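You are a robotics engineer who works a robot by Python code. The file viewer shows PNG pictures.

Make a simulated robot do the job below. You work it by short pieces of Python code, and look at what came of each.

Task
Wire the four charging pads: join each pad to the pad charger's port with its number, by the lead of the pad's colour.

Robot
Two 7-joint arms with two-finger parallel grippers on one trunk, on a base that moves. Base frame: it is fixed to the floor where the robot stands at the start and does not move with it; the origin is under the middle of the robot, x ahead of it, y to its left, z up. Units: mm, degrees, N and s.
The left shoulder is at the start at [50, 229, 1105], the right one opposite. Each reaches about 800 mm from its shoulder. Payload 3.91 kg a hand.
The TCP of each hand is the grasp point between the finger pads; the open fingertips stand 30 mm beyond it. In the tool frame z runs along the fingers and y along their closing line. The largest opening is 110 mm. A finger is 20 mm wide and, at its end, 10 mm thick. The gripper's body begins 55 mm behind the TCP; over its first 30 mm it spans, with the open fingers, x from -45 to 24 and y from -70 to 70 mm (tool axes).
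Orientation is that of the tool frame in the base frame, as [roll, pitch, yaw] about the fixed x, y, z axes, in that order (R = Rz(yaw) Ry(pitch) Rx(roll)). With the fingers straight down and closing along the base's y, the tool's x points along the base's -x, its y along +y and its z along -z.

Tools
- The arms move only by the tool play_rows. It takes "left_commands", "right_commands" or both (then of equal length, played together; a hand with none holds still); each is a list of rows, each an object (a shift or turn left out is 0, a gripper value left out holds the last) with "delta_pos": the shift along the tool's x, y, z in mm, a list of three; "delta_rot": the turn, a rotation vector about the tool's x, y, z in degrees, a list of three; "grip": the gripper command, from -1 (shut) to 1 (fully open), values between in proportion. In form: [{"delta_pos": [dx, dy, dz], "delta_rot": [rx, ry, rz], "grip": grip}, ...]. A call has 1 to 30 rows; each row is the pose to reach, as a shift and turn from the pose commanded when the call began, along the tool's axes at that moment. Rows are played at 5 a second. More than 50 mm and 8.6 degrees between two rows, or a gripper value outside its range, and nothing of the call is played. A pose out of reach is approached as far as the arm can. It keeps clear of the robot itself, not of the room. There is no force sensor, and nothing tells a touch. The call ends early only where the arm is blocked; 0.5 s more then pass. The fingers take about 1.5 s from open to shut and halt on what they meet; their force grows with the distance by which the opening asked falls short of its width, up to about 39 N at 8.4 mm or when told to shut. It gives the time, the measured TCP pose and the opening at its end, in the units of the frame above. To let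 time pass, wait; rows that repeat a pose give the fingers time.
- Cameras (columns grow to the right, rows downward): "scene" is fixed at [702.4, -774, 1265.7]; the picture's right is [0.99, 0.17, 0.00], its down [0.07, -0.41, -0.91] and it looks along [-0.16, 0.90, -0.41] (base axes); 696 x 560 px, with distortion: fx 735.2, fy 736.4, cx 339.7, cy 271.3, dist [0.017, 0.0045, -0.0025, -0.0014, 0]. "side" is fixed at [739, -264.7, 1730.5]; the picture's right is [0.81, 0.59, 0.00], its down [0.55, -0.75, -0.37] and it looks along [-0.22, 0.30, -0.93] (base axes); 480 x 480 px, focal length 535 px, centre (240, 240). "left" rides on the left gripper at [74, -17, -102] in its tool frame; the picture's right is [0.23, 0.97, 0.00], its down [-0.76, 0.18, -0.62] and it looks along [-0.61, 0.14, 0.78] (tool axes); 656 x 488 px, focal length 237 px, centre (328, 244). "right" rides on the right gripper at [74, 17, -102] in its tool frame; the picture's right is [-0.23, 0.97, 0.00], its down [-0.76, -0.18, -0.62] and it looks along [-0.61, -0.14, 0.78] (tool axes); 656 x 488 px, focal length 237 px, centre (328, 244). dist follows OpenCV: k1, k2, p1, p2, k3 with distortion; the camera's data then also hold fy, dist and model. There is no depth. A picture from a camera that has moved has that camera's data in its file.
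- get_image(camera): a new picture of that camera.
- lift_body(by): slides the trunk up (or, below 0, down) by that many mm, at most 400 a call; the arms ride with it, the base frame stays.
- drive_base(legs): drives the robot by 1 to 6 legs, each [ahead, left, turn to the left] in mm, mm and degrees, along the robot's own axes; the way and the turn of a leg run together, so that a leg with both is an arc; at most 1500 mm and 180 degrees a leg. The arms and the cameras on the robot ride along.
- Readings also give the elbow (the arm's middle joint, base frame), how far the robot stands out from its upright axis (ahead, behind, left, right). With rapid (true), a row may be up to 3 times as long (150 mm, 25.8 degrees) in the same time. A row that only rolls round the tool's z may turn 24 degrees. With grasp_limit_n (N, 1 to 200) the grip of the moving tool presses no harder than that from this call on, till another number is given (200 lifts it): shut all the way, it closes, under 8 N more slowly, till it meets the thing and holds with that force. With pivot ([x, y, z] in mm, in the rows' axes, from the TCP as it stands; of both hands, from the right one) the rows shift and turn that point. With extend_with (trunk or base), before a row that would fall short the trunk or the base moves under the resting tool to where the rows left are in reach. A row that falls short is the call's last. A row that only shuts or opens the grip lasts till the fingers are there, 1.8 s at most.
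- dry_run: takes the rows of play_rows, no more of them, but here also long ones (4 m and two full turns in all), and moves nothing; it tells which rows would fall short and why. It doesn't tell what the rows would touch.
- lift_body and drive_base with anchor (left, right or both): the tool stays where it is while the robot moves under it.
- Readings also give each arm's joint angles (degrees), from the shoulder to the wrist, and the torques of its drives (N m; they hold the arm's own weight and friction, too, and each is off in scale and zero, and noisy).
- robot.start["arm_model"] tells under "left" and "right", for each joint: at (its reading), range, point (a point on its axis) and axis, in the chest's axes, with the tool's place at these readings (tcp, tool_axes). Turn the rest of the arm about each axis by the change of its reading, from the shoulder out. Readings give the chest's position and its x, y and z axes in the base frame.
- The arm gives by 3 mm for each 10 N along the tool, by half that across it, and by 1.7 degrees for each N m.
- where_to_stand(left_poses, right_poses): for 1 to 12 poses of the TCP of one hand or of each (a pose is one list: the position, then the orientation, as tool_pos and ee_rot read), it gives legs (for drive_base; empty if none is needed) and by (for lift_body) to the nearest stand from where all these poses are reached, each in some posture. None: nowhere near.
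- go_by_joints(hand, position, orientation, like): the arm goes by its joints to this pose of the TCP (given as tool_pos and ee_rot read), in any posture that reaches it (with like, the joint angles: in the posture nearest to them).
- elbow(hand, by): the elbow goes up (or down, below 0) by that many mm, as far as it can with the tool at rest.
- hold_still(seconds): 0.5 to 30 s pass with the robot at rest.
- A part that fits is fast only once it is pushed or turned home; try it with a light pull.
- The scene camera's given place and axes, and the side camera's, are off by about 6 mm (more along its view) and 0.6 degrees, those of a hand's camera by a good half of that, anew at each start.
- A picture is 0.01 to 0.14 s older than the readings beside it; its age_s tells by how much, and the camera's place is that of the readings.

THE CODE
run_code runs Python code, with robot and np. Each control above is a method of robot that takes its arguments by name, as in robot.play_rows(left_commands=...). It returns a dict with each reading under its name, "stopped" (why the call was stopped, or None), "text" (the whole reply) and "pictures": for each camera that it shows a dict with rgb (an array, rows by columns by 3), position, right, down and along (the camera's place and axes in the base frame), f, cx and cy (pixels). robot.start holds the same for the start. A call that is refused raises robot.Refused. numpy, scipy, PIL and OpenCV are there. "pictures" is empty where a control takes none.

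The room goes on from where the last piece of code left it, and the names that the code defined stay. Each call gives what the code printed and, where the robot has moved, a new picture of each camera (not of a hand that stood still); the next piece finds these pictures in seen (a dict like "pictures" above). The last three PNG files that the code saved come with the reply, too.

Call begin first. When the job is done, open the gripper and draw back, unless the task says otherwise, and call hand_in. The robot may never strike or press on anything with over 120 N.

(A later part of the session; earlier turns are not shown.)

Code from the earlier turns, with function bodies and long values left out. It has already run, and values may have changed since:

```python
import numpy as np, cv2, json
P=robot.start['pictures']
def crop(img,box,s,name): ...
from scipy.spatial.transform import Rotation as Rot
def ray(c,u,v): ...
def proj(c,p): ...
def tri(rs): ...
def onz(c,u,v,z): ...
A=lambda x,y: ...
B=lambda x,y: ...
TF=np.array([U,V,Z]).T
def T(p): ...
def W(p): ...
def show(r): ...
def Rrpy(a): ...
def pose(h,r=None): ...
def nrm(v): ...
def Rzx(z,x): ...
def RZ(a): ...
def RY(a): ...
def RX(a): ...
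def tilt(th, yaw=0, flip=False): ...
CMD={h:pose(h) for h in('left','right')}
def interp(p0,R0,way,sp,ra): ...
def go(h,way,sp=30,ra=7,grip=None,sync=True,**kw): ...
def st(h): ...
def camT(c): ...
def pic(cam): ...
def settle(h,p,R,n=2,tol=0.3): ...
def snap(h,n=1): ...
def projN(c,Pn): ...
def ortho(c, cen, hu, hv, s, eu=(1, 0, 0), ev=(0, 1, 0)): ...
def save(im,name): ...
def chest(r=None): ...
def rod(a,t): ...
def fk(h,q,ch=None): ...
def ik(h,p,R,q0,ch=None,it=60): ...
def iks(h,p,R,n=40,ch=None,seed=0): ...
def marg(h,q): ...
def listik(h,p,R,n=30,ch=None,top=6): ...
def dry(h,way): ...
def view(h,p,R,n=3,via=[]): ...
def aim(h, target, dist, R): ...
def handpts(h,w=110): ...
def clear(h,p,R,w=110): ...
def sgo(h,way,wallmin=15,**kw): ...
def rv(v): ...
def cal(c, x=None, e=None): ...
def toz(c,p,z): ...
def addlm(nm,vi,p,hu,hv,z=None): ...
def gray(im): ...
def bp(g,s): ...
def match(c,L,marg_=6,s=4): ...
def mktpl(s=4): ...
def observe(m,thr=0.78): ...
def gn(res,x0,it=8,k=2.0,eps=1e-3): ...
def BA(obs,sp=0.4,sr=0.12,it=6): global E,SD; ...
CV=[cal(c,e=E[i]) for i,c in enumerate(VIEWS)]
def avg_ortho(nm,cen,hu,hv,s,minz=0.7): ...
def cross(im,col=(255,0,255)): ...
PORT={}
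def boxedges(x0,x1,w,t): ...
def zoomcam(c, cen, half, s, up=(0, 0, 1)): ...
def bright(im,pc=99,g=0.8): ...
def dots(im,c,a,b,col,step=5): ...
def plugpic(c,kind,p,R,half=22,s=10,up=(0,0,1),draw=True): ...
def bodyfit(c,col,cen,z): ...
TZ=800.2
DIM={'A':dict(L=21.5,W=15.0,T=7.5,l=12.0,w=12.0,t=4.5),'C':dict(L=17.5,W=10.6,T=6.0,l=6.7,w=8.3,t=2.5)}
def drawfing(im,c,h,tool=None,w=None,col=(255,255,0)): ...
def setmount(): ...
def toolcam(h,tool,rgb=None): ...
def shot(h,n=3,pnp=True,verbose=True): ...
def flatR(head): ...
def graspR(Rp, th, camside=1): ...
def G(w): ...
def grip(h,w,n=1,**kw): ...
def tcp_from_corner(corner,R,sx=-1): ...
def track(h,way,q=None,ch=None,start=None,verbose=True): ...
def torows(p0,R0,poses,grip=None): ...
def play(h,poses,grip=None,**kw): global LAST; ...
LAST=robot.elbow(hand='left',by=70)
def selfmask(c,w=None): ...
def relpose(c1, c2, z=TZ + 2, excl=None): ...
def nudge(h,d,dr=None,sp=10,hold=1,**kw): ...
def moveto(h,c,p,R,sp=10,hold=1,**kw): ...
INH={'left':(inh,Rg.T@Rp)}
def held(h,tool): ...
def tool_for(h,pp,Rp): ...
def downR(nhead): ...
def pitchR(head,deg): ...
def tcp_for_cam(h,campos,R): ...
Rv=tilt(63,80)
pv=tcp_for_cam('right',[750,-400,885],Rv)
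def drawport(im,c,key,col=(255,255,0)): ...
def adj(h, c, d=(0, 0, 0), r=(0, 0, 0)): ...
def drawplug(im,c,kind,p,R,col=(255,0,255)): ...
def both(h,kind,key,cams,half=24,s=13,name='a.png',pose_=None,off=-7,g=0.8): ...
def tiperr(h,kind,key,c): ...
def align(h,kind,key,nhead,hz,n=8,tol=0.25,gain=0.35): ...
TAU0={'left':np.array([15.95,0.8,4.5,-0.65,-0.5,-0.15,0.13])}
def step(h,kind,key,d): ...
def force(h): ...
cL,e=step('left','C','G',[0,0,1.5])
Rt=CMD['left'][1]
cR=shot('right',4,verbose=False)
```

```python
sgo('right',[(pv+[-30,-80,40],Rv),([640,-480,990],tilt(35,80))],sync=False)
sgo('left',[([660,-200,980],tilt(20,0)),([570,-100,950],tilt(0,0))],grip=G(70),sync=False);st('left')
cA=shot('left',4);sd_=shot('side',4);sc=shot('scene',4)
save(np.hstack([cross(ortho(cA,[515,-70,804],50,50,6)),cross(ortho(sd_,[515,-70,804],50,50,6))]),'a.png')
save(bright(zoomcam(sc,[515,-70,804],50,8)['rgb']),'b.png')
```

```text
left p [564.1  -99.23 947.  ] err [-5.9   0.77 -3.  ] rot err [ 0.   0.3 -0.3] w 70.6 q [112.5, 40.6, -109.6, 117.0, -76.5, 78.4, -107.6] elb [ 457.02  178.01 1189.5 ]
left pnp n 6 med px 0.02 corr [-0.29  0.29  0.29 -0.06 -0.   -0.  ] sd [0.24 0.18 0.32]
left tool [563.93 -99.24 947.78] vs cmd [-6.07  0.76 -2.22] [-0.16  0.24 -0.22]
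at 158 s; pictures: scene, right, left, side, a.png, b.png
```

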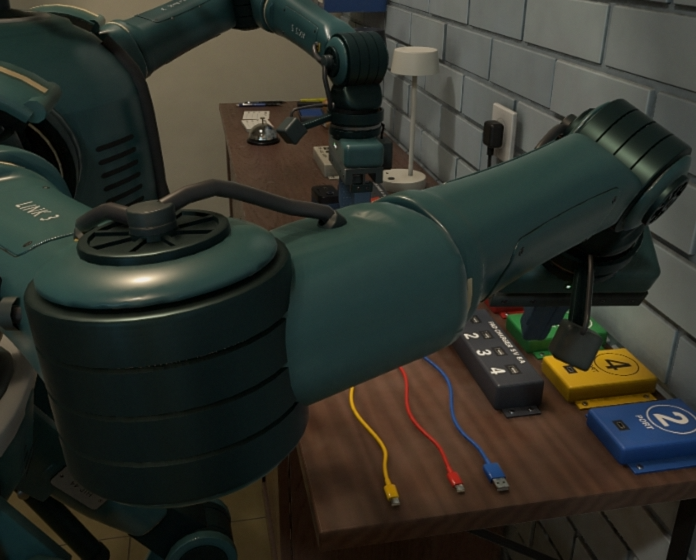

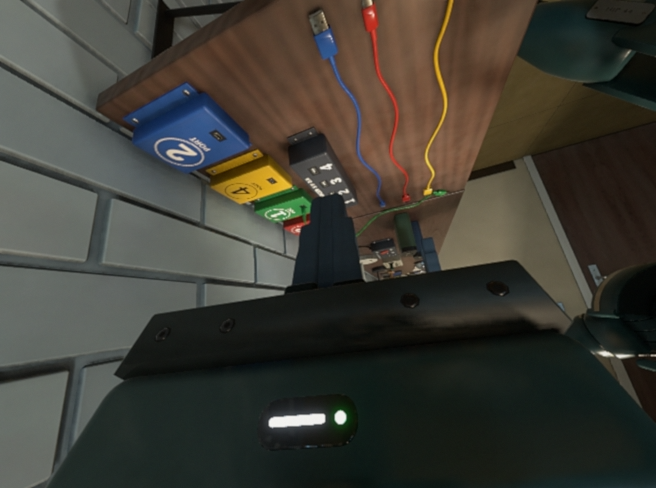

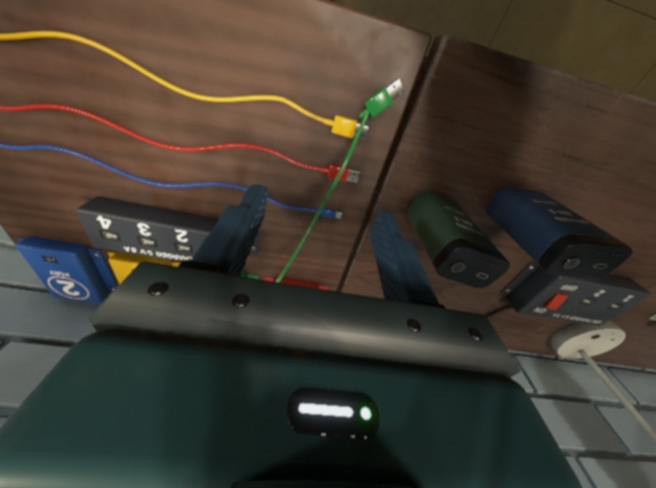

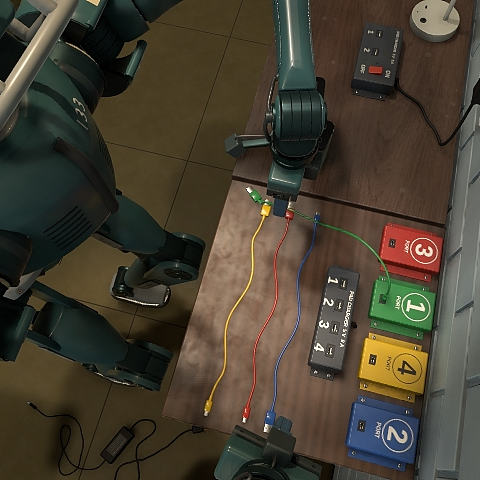

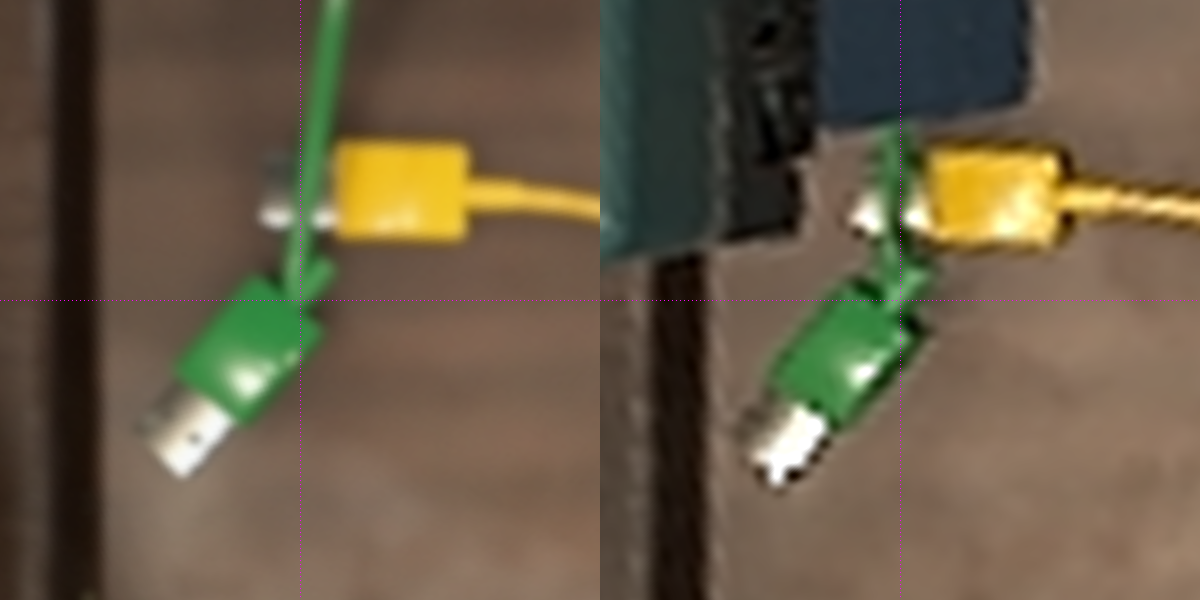

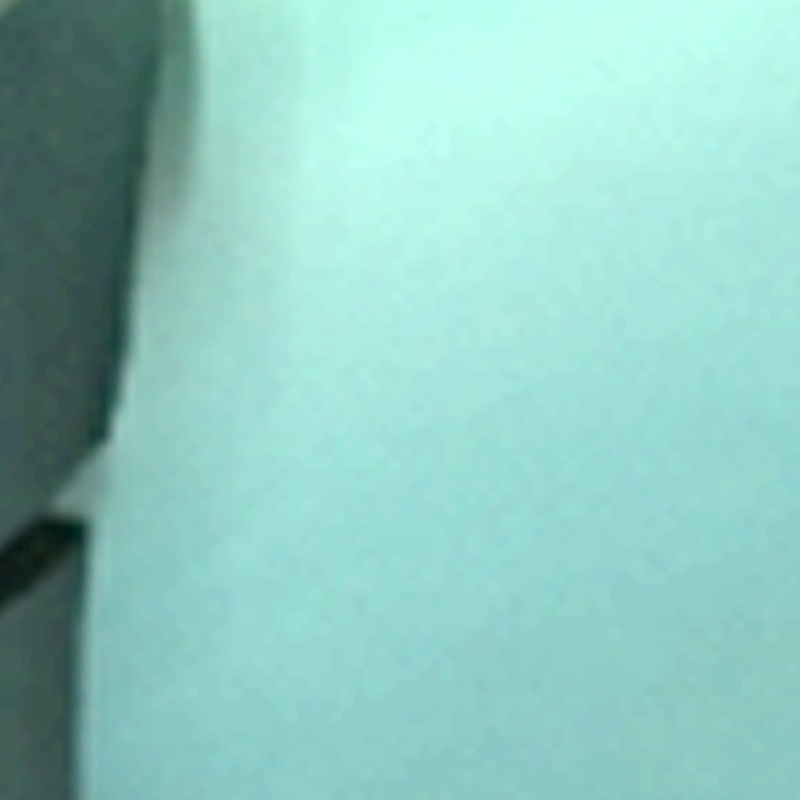

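```python
sL=camT(P['left']);sL['name']='left';sL=cal(sL)
ims=[]
for c in(CV[20],cA,CV[29],sL,CV[-1]):
    im=ortho(c,[540,-30,TZ],12,25,10);g=im.astype(float).mean((0,2));print(c['position']);ims.append(cross(bright(im)))
save(np.vstack(ims),'a.png')
# hand-over candidates
def planho(pp,Rp,h1,h2,cs1,th1=90,th2=-35):
    R1=graspR(Rp,th1,cs1);p1=pp+Rp@[11,0,-3]-R1@[0,0,30]
    R2=graspR(Rp,th2,1);p2=pp+Rp@[-9,0,3]-R2@[0,0,30]
    return (p1,R1),(p2,R2)
def sideR(ahead,left=True):
    a=RZ(ahead)@[1,0,0];n=RZ(ahead+(90 if left else -90))@[1,0,0];return np.array([a,np.cross(n,a),n]).T
for h1,h2,Rp_ in[('right','left',sideR(-30,False)),('left','right',sideR(30,True)),('right','left',sideR(150,True)),('left','right',sideR(-150,False))]:
    for cs1 in(1,-1):
        A1,A2=planho(np.array([640,-240,980.]),Rp_,h1,h2,cs1)
        print(h1,cs1,'z',A1[1][:,2]);listik(h1,*A1,12,top=2)
    print(h2,'z',A2[1][:,2]);listik(h2,*A2,12,top=2)
```

```text
[ 508.8  -123.99  992.69]
[ 485.12 -112.51 1054.53]
[ 675.56  -87.24 1015.09]
[ 338.65    2.38 1244.18]
[ 595.35 -516.91 1726.95]
right 1 z [0.5  0.87 0.  ]
   [  12.    8.  -12.  119. -112.   54.   50.] margin 25 elbow [ 305. -506.  808.]
   [  23.   32.  -33.  119.   73.  -29. -117.] margin 25 elbow [ 339. -624.  865.]
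right -1 z [0.5  0.87 0.  ]
   [  38.   45.  -54.  119. -114.   11.  -98.] margin 25 elbow [ 371. -677.  933.]
   [ 13.  11. -14. 119.  69. -52.  51.] margin 25 elbow [ 308. -521.  811.]
left z [ 0.42 -0.91  0.  ]
   [  11.    8.  -11.  121. -107.   58.   48.] margin 23 elbow [302.  33. 807.]
   [ 53.  53. -72. 121. -57.   0.  32.] margin 23 elbow [394. 225. 988.]
left 1 z [ 0.5  -0.87  0.  ]
   [  12.    8.  -12.  120. -113.   54.   51.] margin 24 elbow [307.  30. 808.]
   [  23.   33.  -33.  120. -109.   27.   66.] margin 24 elbow [345. 151. 866.]
left -1 z [ 0.5  -0.87  0.  ]
   [  38.   46.  -54.  120. -122.   11.  -90.] margin 24 elbow [378. 202. 934.]
   [ 12.  11. -14. 120.  68. -51.  52.] margin 24 elbow [310.  47. 811.]
right z [0.42 0.91 0.  ]
   [  11.    8.  -11.  120. -106.   59.   47.] margin 24 elbow [ 301. -508.  808.]
   [ 48.  51. -65. 120. -75.   5.  48.] margin 24 elbow [ 380. -697.  970.]
right 1 z [0.5  0.87 0.  ]
   [  32.   42.  -48.  123. -123.   16.  -93.] margin 21 elbow [ 358. -664.  908.]
   [ 10.  10. -16. 123.  66. -51.  53.] margin 21 elbow [ 294. -515.  807.]
right -1 z [0.5  0.87 0.  ]
   [  10.    8.  -14.  123. -115.   53.   53.] margin 21 elbow [ 292. -506.  805.]
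   [  22.   34.  -36.  123. -115.   26.   71.] margin 21 elbow [ 336. -630.  867.]
left z [-1.   -0.09  0.  ]
   none
left 1 z [ 0.5  -0.87  0.  ]
   [  29.   40.  -45.  123. -124.   19.  -94.] margin 21 elbow [358. 180. 897.]
   [ 10.  10. -16. 123.  64. -51.  54.] margin 21 elbow [297.  40. 807.]
left -1 z [ 0.5  -0.87  0.  ]
   [   9.    8.  -15.  123. -116.   52.   53.] margin 21 elbow [294.  31. 804.]
   [  21.   33.  -35.  123. -117.   27.   73.] margin 21 elbow [338. 149. 862.]
right z [-1.    0.09  0.  ]
   none
at 158 s; pictures: a.png
```

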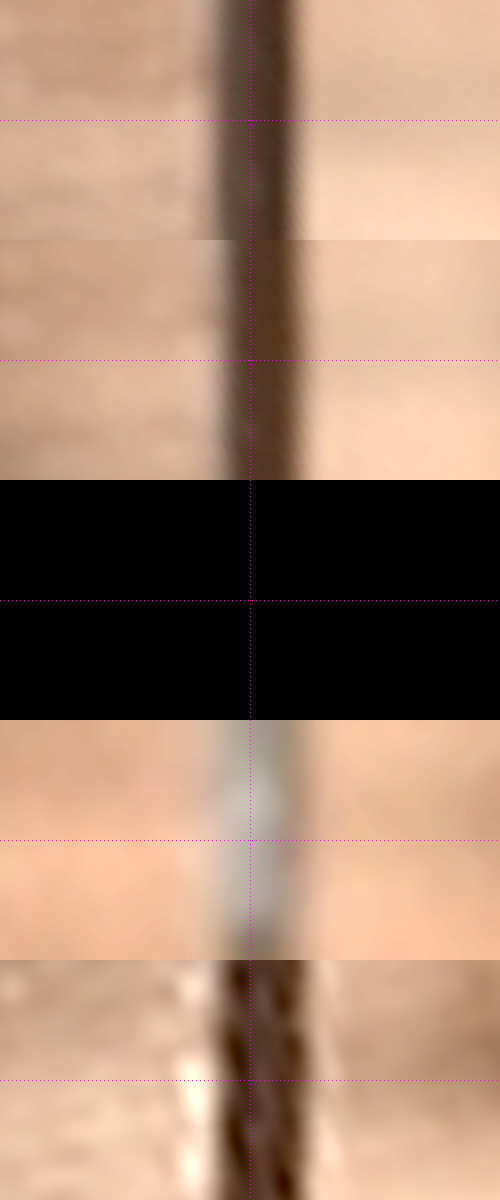

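```python
pp=np.array([498.5,-53.8,TZ+3.75]);Rp=flatR(140.2)
def shellgrasp(pp,Rp,h=0.0):
    R=graspR(Rp,90,-1);return pp+Rp@[11.3,0,-3.75+h]-R@[0,0,30],R
pg,Rg=shellgrasp(pp,Rp);print(pg,Rg)
way=[([530,-90,960],tilt(0,70)),(pg+[0,0,110],Rg),(pg+[0,0,20],Rg)]
track('left',way)
sgo('left',way,grip=G(24),sp=20);st('left')
cL=shot('left',4)
def topcheck(h,c,kind,pp,Rp,half=26,s=12,name='a.png',others=()):
    ims=[]
    for cc in(c,)+tuple(others):
        z=zoomcam(cc,pp,half,s);im=bright(z['rgb'],99.5);drawplug(im,z,kind,pp,Rp);drawfing(im,z,h,c['tool']);ims.append(im)
    ims.append(cross(ortho(c,pp,half,half,s,Rp[:,0],Rp[:,1])))
    save(np.hstack(ims),name)
topcheck('left',cL,'A',pp,Rp)
```

```text
[489.82 -46.57 830.2 ] [[ 0.77 -0.64 -0.  ]
 [-0.64 -0.77  0.  ]
 [-0.    0.   -1.  ]]
   [ 120.   43. -114.  125.  -73.   76.  -35.] e 0.0 elbow [ 438.  188. 1218.]
   [ 127.   52. -124.  136.  -77.   73.   35.] e 0.0 elbow [ 397.  226. 1216.]
   [ 114.   49. -132.  134.  -95.   62.   42.] e 0.0 elbow [ 431.  213. 1181.]
  worst (8.221916303846228, array([ 123.,   51., -127.,  136.,  -83.,   69.,   37.]))
left p [490.58 -45.03 852.6 ] err [0.76 1.54 2.4 ] rot err [ 0.17 -0.27  0.3 ] w 23.8 q [108.6, 51.4, -125.3, 133.9, -96.2, 67.4, 41.1] elb [ 425.55  222.84 1158.7 ]
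left tool [491.68 -46.29 852.35] vs cmd [1.86 0.28 2.15] [ 0.18 -0.24  0.24]
at 164 s; pictures: scene, left, side, a.png
```

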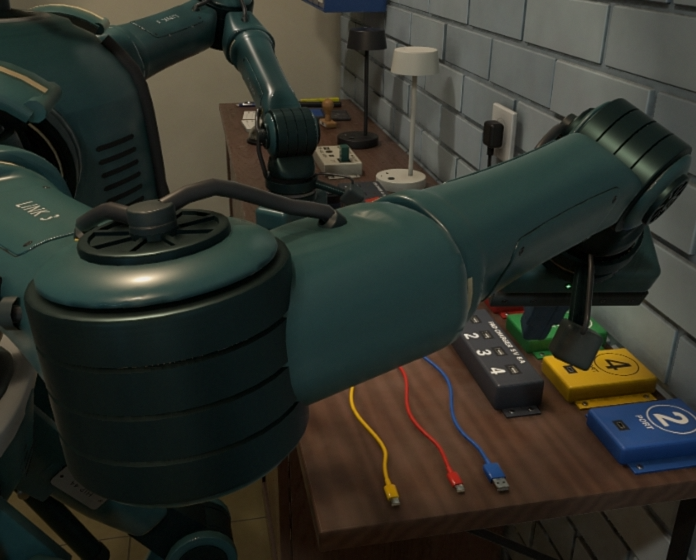

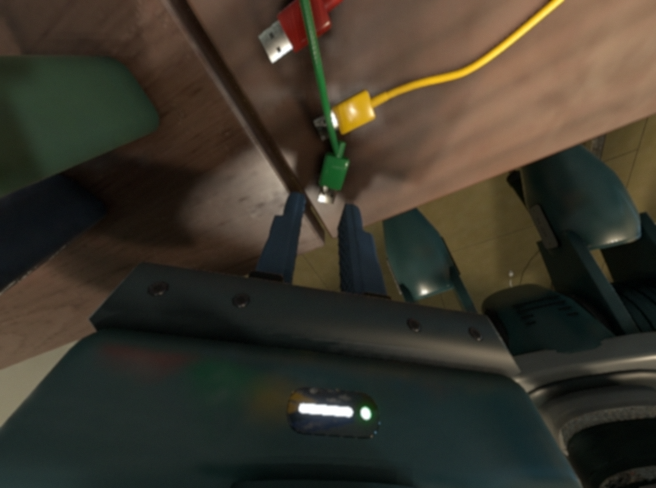

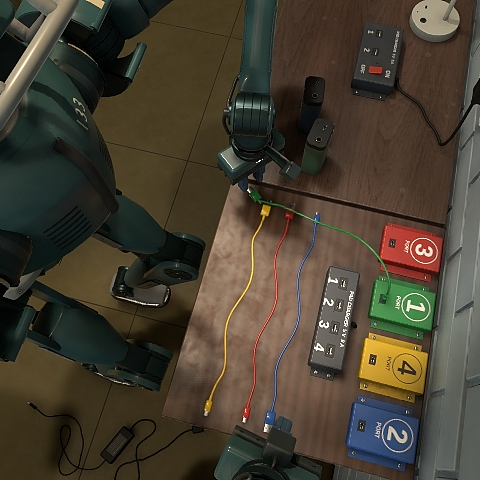

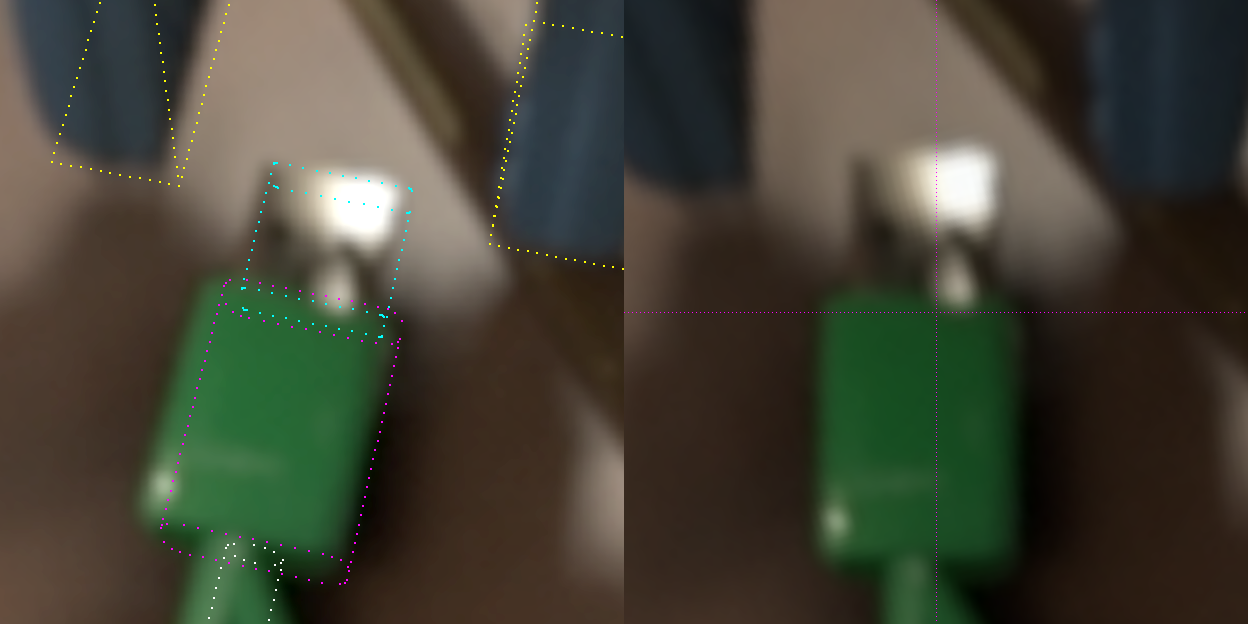

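```python
pp=pp+Rp@[0,1.2,0];Rp=flatR(139.6);pg,Rg=shellgrasp(pp,Rp)
def tare(h): TAU0[h]=np.array(LAST[h+'_joint torques'])
def touchdown(h,cref,pg,Rg,h0=4,fmax=2.5,zmin=-1.5):
    moveto(h,cref,pg+[0,0,h0],Rg,sp=6);tare(h)
    for i in range(10):
        c=shot(h,2,verbose=False)
        if c['nlm']<4:
            try: c=relpose(cref,c)
            except Exception as ex: print('no track',ex)
        e=c['tool'][0]-pg;F=force(h);print('rel',e,'F',F.round(1),c.get('n'),c['nlm'])
        if (F[2]>fmax and e[2]<2) or e[2]<zmin: break
        nudge(h,[-0.3*e[0],-0.3*e[1],-1.0 if e[2]>1.5 else -0.7])
    return c
c1=touchdown('left',cL,pg,Rg)
topcheck('left',c1,'A',pp,Rp)
```

```text
Traceback (most recent call last):
  File "code49", line 15, in <module>
    c1=touchdown('left',cL,pg,Rg)
  File "code49", line 11, in touchdown
    e=c['tool'][0]-pg;F=force(h);print('rel',e,'F',F.round(1),c.get('n'),c['nlm'])
                                                                         ~^^^^^^^
KeyError: 'nlm'
at 165 s; pictures: scene, left, side
```

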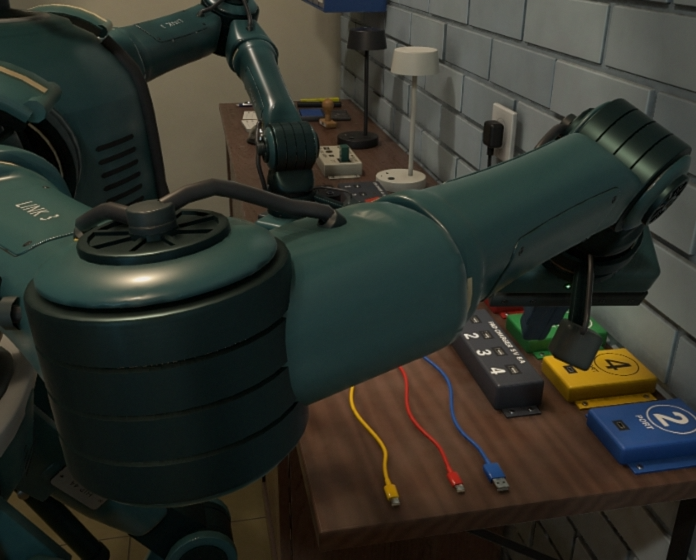

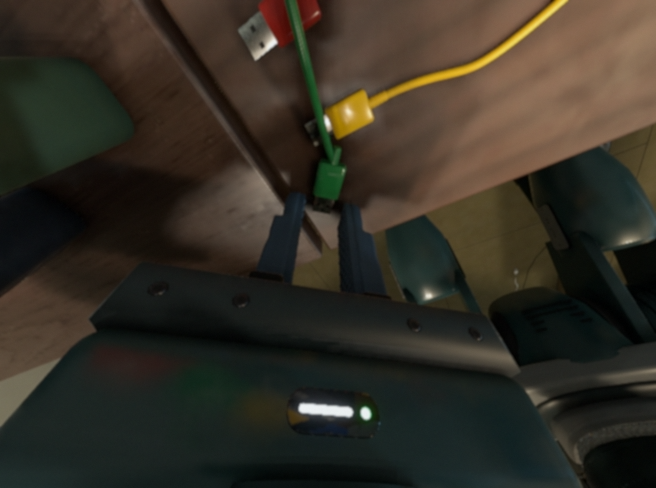

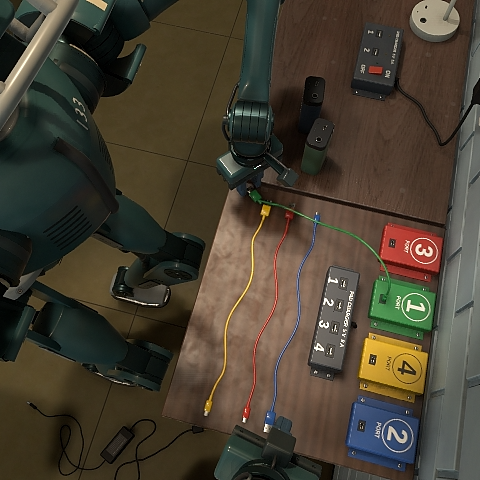

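```python
def touchdown(h,cref,pg,Rg,h0=4,fmax=2.5,zmin=-1.5):
    if h0 is not None: moveto(h,cref,pg+[0,0,h0],Rg,sp=6)
    tare(h)
    for i in range(10):
        c=shot(h,2,verbose=False);nl=c['nlm'];raw=c['tool'][0]-pg
        if nl<4:
            try: c=relpose(cref,c)
            except Exception as ex: print('no track',ex)
        e=c['tool'][0]-pg;F=force(h);print('rel',e,'raw',raw,'F',F.round(1),c.get('n'),nl)
        if (F[2]>fmax and e[2]<2) or e[2]<zmin: break
        nudge(h,[-0.3*e[0],-0.3*e[1],-1.0 if e[2]>1.5 else -0.7])
    return c
c1=touchdown('left',cL,pg,Rg,None)
topcheck('left',c1,'A',pp,Rp)
```

```text
rel [ 0.3  -0.31  4.74] raw [ 0.54 -1.04  5.26] F [-0. -0. -0.] 42 0
rel [ 0.61 -0.51  4.99] raw [ 0.79 -1.13  5.45] F [0.  0.1 1. ] 42 0
rel [0.88 0.56 4.13] raw [1.92 0.39 4.24] F [-0.2  0.1  1.9] 42 0
rel [0.79 0.63 1.68] raw [1.77 0.06 2.55] F [-0.4  0.5  2.2] 42 0
rel [-0.48 -0.26  0.72] raw [ 0.27 -1.03  0.26] F [-0.3  0.3  2.8] 42 0
at 167 s; pictures: scene, left, side, a.png
```

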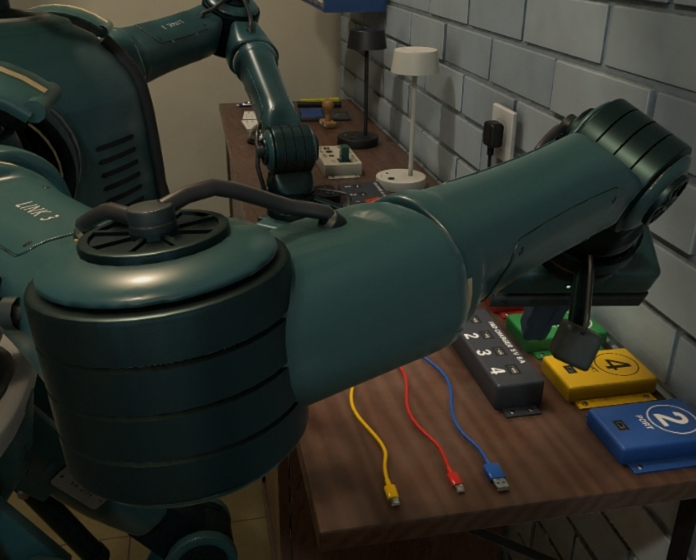

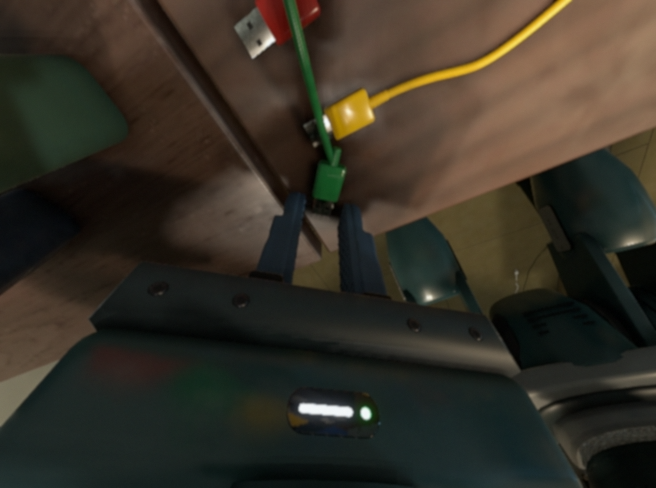

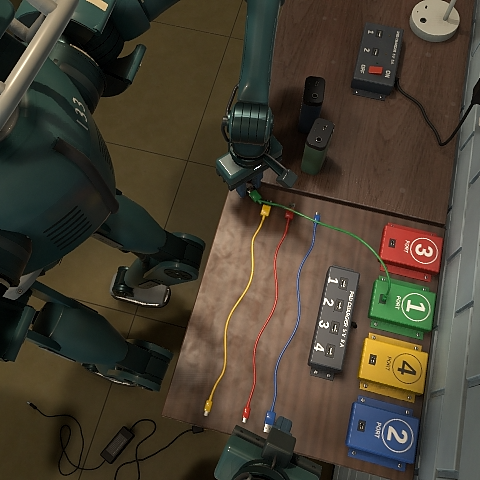

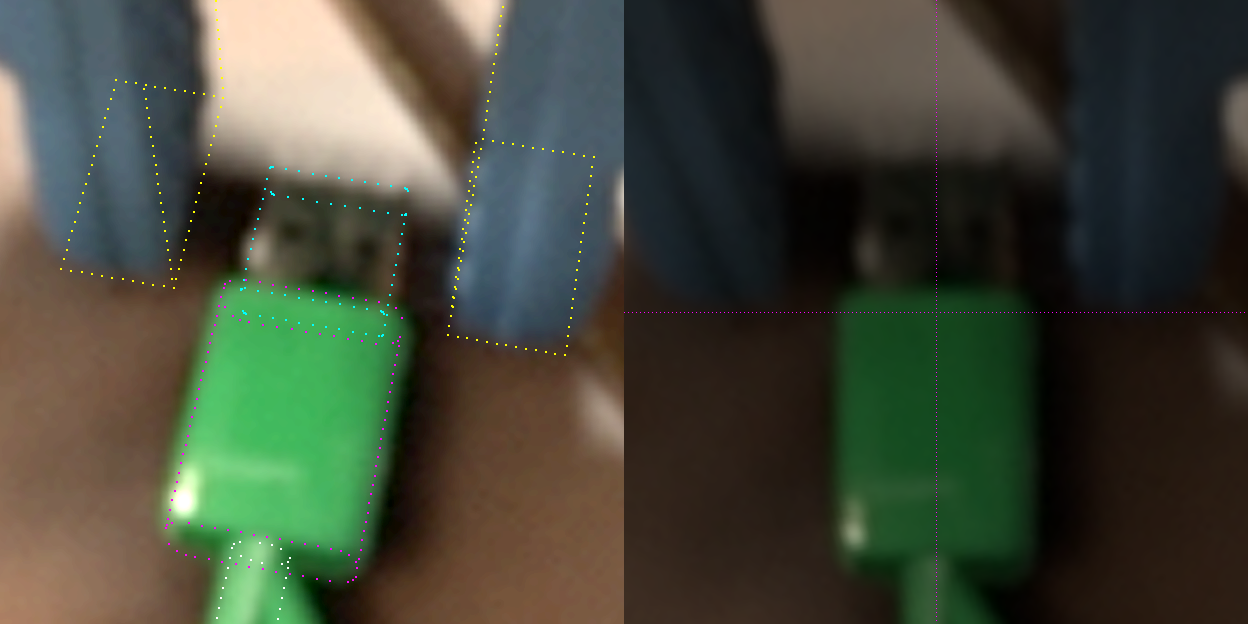

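```python
DIM['A']['W']=15.8
grip('left',17);grip('left',0,2);print(LAST['left_width'])
c3=relpose(cL,shot('left',2,verbose=False));pt,Rt=c3['tool'];print(pt-pg)
inh=Rt.T@(pp-pt);inh[1]=0;INH['left']=(inh,Rg.T@Rp);print(INH['left'])
nudge('left',[8,-8,30],sp=8);print(LAST['left_width'])
c4=shot('left',4)
topcheck('left',c4,'A',*held('left',c4['tool']))
```

```text
11.3
[-0.35 -0.15  0.99]
(array([11.62,  0.  , 27.17]), array([[-1.,  0., -0.],
       [-0.,  1.,  0.],
       [ 0., -0., -1.]]))
11.3
left tool [499.26 -54.74 860.08] vs cmd [4.77 1.05 2.03] [ 0.34 -0.12  0.01]
at 170 s; pictures: scene, left, side, a.png
```

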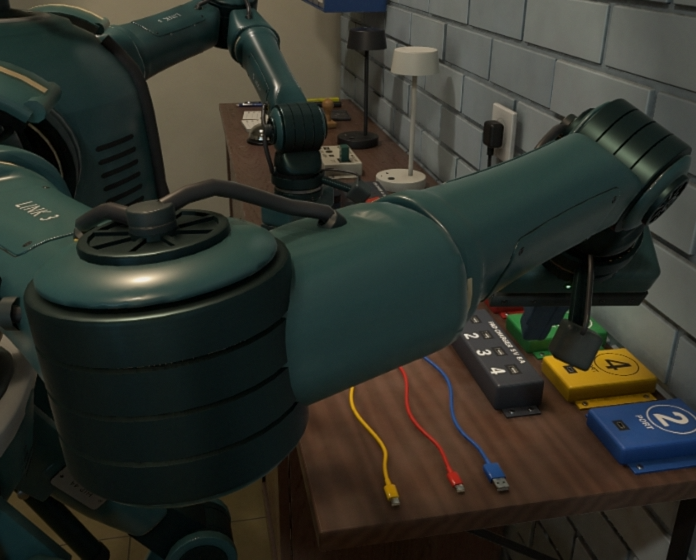

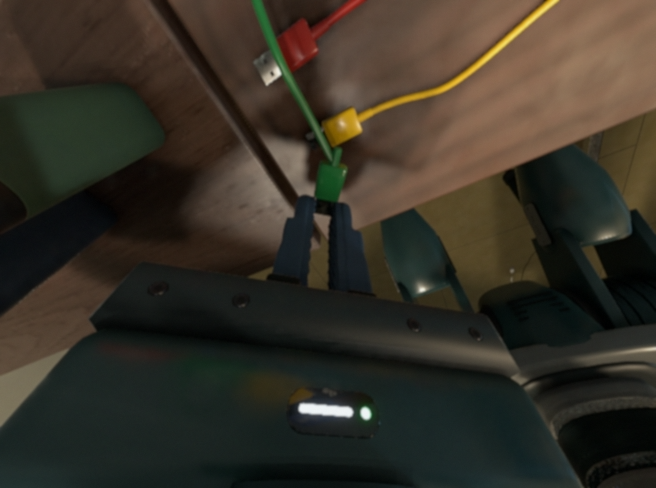

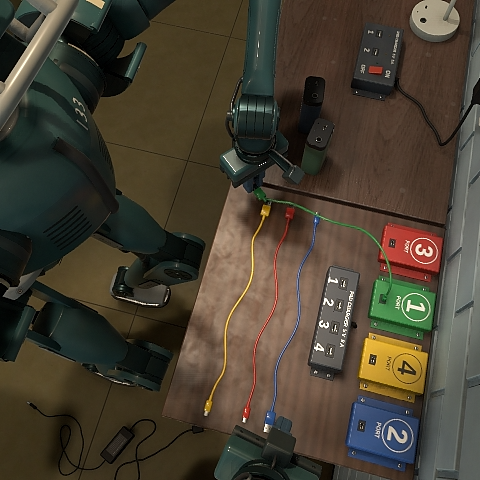

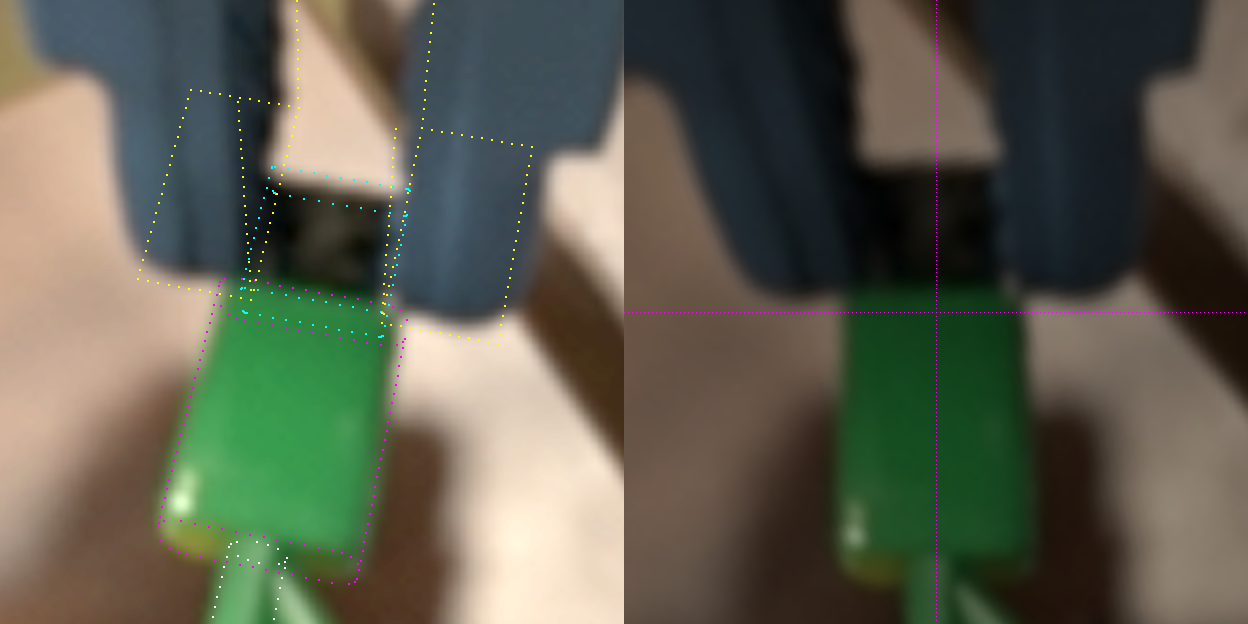

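```python
def byjoints(h,p,R,like):
    global LAST
    r=robot.go_by_joints(hand=h,position=[float(x) for x in W(p)],orientation=[float(x) for x in Rot.from_matrix(TF@R).as_euler('xyz',degrees=True)],like=[float(x) for x in like])
    LAST=r;CMD[h]=(np.array(p,float),R)
    if r['stopped']:print('STOPPED',r['stopped']);CMD[h]=pose(h)
    st(h)
def flipq(q):
    q=np.array(q,float);q[4]+=180 if q[4]<0 else -180;q[5]*=-1;q[6]+=180 if q[6]<0 else -180;return q
def jointpath(h,q0,q1):
    out=[]
    for t in np.linspace(0,1,7):
        p,R,pts,_=fk(h,np.array(q0)*(1-t)+np.array(q1)*t);print('   ',(p+R@[0,0,30]).round(0),clear(h,p,R))
pf=np.array([500,-470,990.]);Rf=tilt(45,80)
sgo('right',(pf,Rf));st('right')
q=LAST['right_joint angles'];print(flipq(q));jointpath('right',q,flipq(q))
HO=np.array([570,-230,935.]);RHO=pitchR(90,63)
INHA=(np.array([0,0,0.]),None)
def takepose(pp,Rp,th=35):
    R2=graspR(Rp,-th,1);return pp+Rp@[-9.5,0,3]-R2@[0,0,30],R2
p2,R2=takepose(HO,RHO)
INH['right']=(R2.T@(HO-p2),R2.T@RHO)
wR=[(p2-R2@[0,0,70],R2),(p2,R2)];wI=[tool_for('right',[620,-230,930],downR(60)),tool_for('right',[680,-205,900],downR(0)),tool_for('right',PORT['1'],downR(0))]
track('right',wR+wI,q=flipq(q))
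wL=[tool_for('left',[530,-110,900],flatR(130)),tool_for('left',[560,-190,930],pitchR(100,35)),tool_for('left',HO,RHO)]
track('left',wL)
```

```text
right p [ 497.75 -472.57  991.1 ] err [-2.25 -2.57  1.1 ] rot err [-0.02 -0.14  0.06] w 0.0 q [101.5, 91.9, -96.8, 131.3, -55.2, 60.9, 131.4] elb [ 229.11 -777.08 1104.1 ]
[101.5  91.9 -96.8 131.3 124.8 -60.9 -48.6]
    [ 501. -450.  970.] wall 305, low(body) z 979, low(tips) z 963
    [ 528. -398. 1069.] wall 281, low(body) z 998, low(tips) z 1046
    [ 586. -415. 1142.] wall 230, low(body) z 1025, low(tips) z 1112
    [ 645. -465. 1140.] wall 187, low(body) z 1024, low(tips) z 1112
    [ 660. -499. 1072.] wall 177, low(body) z 999, low(tips) z 1044
    [ 608. -489.  994.] wall 213, low(body) z 980, low(tips) z 971
    [ 501. -450.  970.] wall 305, low(body) z 979, low(tips) z 963
   [ 92.  60. -97. 118. 138. -39. -60.] e 0.0 elbow [ 390. -727. 1107.]
   [  90.   49. -101.  117.  132.  -28.  -55.] e 0.0 elbow [ 437. -690. 1102.]
   [ 136.   16. -140.  115.  116.  -14.   14.] e 0.0 elbow [ 444. -539. 1310.]
   [ 140.  -20. -146.   99.  102.  -28.  104.] e 0.0 elbow [ 420. -351. 1314.]
   [ 125.  -18. -146.   93.   84.  -34.  114.] e 0.0 elbow [ 473. -363. 1257.]
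  worst (np.float64(-88.57644354436326), array([ 153.,  -22., -146.,  108.,  152.,   -2.,   50.]))
   [ 114.   41. -114.  126.  -79.   74.   30.] e 0.0 elbow [ 455.  180. 1198.]
   [ 103.   51. -105.  126.  -81.   46.   -9.] e 0.0 elbow [ 432.  221. 1146.]
   [ 78.  54. -92. 117. -54.  32. -55.] e 0.0 elbow [ 423.  228. 1063.]
  worst (12.984036796552203, array([ 111.,   47., -120.,  131.,  -89.,   70.,   37.]))
at 171 s; pictures: scene, right, side
```

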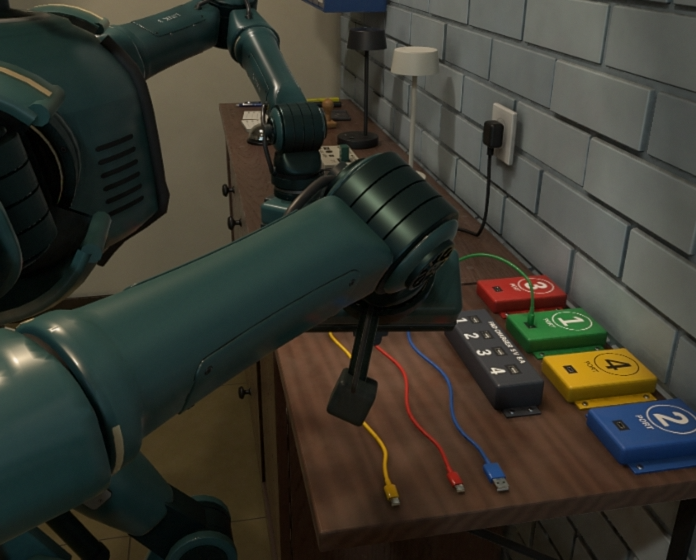

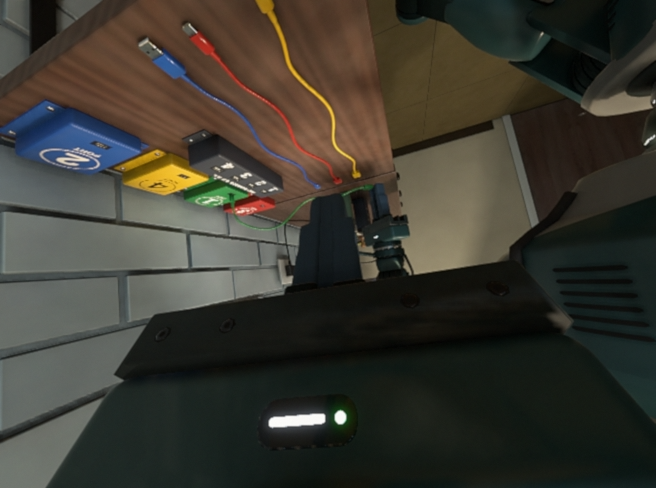

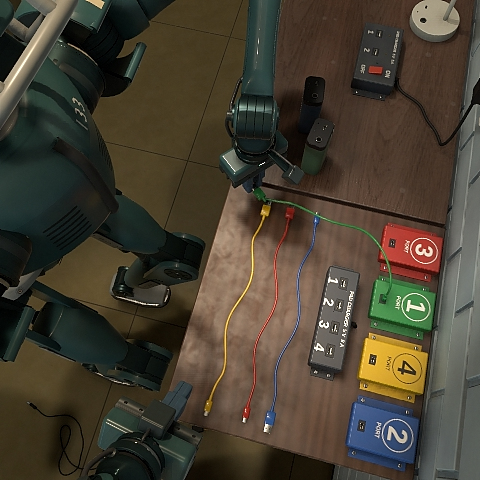

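```python
def family(h,p,R,branch,n=30):
    S=[q if np.sign(q[5])==branch else flipq(q) for q in iks(h,p,R,n)]
    S=[q for q in S if marg(h,q)>3];S.sort(key=lambda q:fk(h,q)[2][3][2]);out=[]
    for q in S:
        if not out or fk(h,q)[2][3][2]-fk(h,out[-1])[2][3][2]>20:out.append(q)
    return out
for q0 in family('right',*wR[0],-1):
    print('start',q0.round(0),fk('right',q0)[2][3].round(0))
    if 920<fk('right',q0)[2][3][2]<1080: track('right',wR[1:]+wI,q=q0,start=wR[0])
```

```text
start [  28.    9.   -2.  118.   81. -108.  -36.] [ 385. -514.  845.]
start [ 33.  33. -19. 118.  96. -83. -35.] [ 381. -629.  894.]
start [ 38.  42. -29. 118. 102. -72. -37.] [ 382. -666.  929.]
   [ 39.  34. -37. 117.  91. -68. -34.] e 0.0 elbow [ 398. -629.  908.]
   [ 59.  24. -52. 115.  63. -88.  13.] e 0.0 elbow [ 475. -582.  968.]
   [  61.    4.  -63.   99.   26. -107.   67.] e 0.0 elbow [ 498. -472.  963.]
   [ 56.   5. -67.  93.  22. -97.  67.] e 0.0 elbow [ 485. -477.  940.]
  worst (8.126476360170514, array([  61.,    4.,  -63.,   99.,   26., -107.,   67.]))
start [ 48.  51. -43. 118. 110. -61. -40.] [ 383. -699.  977.]
   [ 48.  42. -51. 117.  98. -56. -35.] e 0.0 elbow [ 410. -662.  954.]
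   [ 69.  30. -64. 115.  69. -78.  18.] e 0.0 elbow [ 483. -609. 1016.]
   [  71.    8.  -73.   99.   37. -101.   77.] e 0.0 elbow [ 516. -491. 1008.]
   [ 66.   8. -77.  93.  32. -92.  76.] e 0.0 elbow [ 506. -492.  982.]
  worst (13.632542541180769, array([  71.,    8.,  -73.,   99.,   37., -101.,   77.]))
start [ 53.  54. -50. 118. 114. -57. -43.] [ 384. -709. 1000.]
   [ 54.  45. -58. 117. 102. -51. -36.] e 0.0 elbow [ 415. -673.  977.]
   [ 75.  32. -71. 115.  72. -72.  20.] e 0.0 elbow [ 486. -618. 1042.]
   [ 76.   9. -78.  99.  42. -98.  81.] e 0.0 elbow [ 523. -498. 1034.]
   [ 71.   9. -83.  93.  37. -89.  81.] e 0.0 elbow [ 515. -496. 1006.]
  worst (17.226249667999184, array([ 76.,   9., -78.,  99.,  42., -98.,  81.]))
start [ 64.  58. -64. 118. 120. -50. -47.] [ 385. -720. 1034.]
   [ 64.  48. -71. 117. 109. -43. -39.] e 0.0 elbow [ 422. -686. 1015.]
   [ 87.  35. -84. 115.  77. -62.  23.] e 0.0 elbow [ 487. -628. 1093.]
   [ 87.  10. -89.  99.  52. -90.  88.] e 0.0 elbow [ 530. -504. 1087.]
   [ 81.   9. -94.  93.  45. -83.  88.] e 0.0 elbow [ 527. -498. 1054.]
  worst (25.20884671978503, array([ 87.,  10., -89.,  99.,  52., -90.,  88.]))
start [ 78.  60. -81. 118. 129. -44. -53.] [ 388. -727. 1073.]
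   [ 78.  50. -87. 117. 119. -35. -45.] e 0.0 elbow [ 431. -692. 1062.]
   [ 107.   33. -106.  115.   85.  -46.   26.] e 0.0 elbow [ 481. -621. 1178.]
   [ 105.    8. -108.   99.   66.  -74.   98.] e 0.0 elbow [ 523. -490. 1178.]
   [  98.    5. -113.   93.   59.  -68.  100.] e 0.0 elbow [ 531. -477. 1139.]
  worst (25.324527526864244, array([  97.,   44., -102.,  119.,   95.,  -33.,   -3.]))
start [ 92.  60. -97. 118. 138. -39. -60.] [ 390. -727. 1108.]
at 171 s; pictures: none, as the robot has not moved
```

```python
pre=(p2-R2@[0,0,130],R2)
q0,e=ik('right',*pre,[58,56,-56,118,117,-54,-45]);print(q0,fk('right',q0)[2][3]);jointpath('right',LAST['right_joint angles'],q0)
byjoints('right',*pre,q0)
sgo('left',wL,sp=15,ra=5);st('left')
sgo('right',(p2-R2@[0,0,50],R2),grip=G(34),sp=20,sync=False);st('right')
cL=shot('left',4);cR=shot('right',4)
both('left','A',None,[cL,cR],30,10)
```

```text
[ 57.83  63.48 -50.59 116.3  126.34 -60.16 -50.19] [ 355.32 -737.58 1034.78]
    [ 501. -450.  970.] wall 305, low(body) z 979, low(tips) z 963
    [ 538. -385. 1073.] wall 270, low(body) z 1001, low(tips) z 1049
    [ 606. -383. 1151.] wall 208, low(body) z 1031, low(tips) z 1121
    [ 680. -411. 1154.] wall 146, low(body) z 1032, low(tips) z 1128
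    [ 712. -419. 1089.] wall 118, low(body) z 1004, low(tips) z 1065
    [ 671. -388. 1016.] wall 145, low(body) z 979, low(tips) z 999
    [ 570. -346. 1006.] wall 232, low(body) z 970, low(tips) z 997
right p [ 569.83 -373.26 1018.5 ] err [-0.17 -0.35 -1.44] rot err [0.2  0.09 0.08] w 0.0 q [66.5, 65.9, -60.9, 116.3, 131.0, -56.8, -53.2] elb [ 353.59 -743.65 1055.1 ]
left p [ 569.6  -201.36  936.9 ] err [-0.4  -0.84 -0.09] rot err [-0.3  -0.45  0.19] w 11.3 q [76.5, 53.9, -90.1, 117.0, -55.7, 31.6, -54.3] elb [ 420.35  227.96 1059.5 ]
right p [ 571.25 -299.85  981.6 ] err [ 1.25  2.42 -0.78] rot err [0.2  0.14 0.07] w 34.1 q [64.9, 55.0, -66.9, 117.7, 117.5, -47.3, -44.8] elb [ 396.87 -712.33 1030.  ]
left pnp n 11 med px 0.03 corr [-1.06  0.08  0.51  0.04  0.    0.08] sd [0.09 0.12 0.23]
left tool [ 569.5  -201.8   937.01] vs cmd [-0.5  -1.28  0.02] [-0.23 -0.38  0.35]
right pnp n 9 med px 0.05 corr [-0.79  0.45 -0.02  0.02 -0.03 -0.12] sd [0.13 0.11 0.11]
right tool [ 569.39 -300.15  982.11] vs cmd [-0.61  2.12 -0.27] [ 0.12  0.13 -0.03]
at 182 s; pictures: scene, right, left, side, a.png
```

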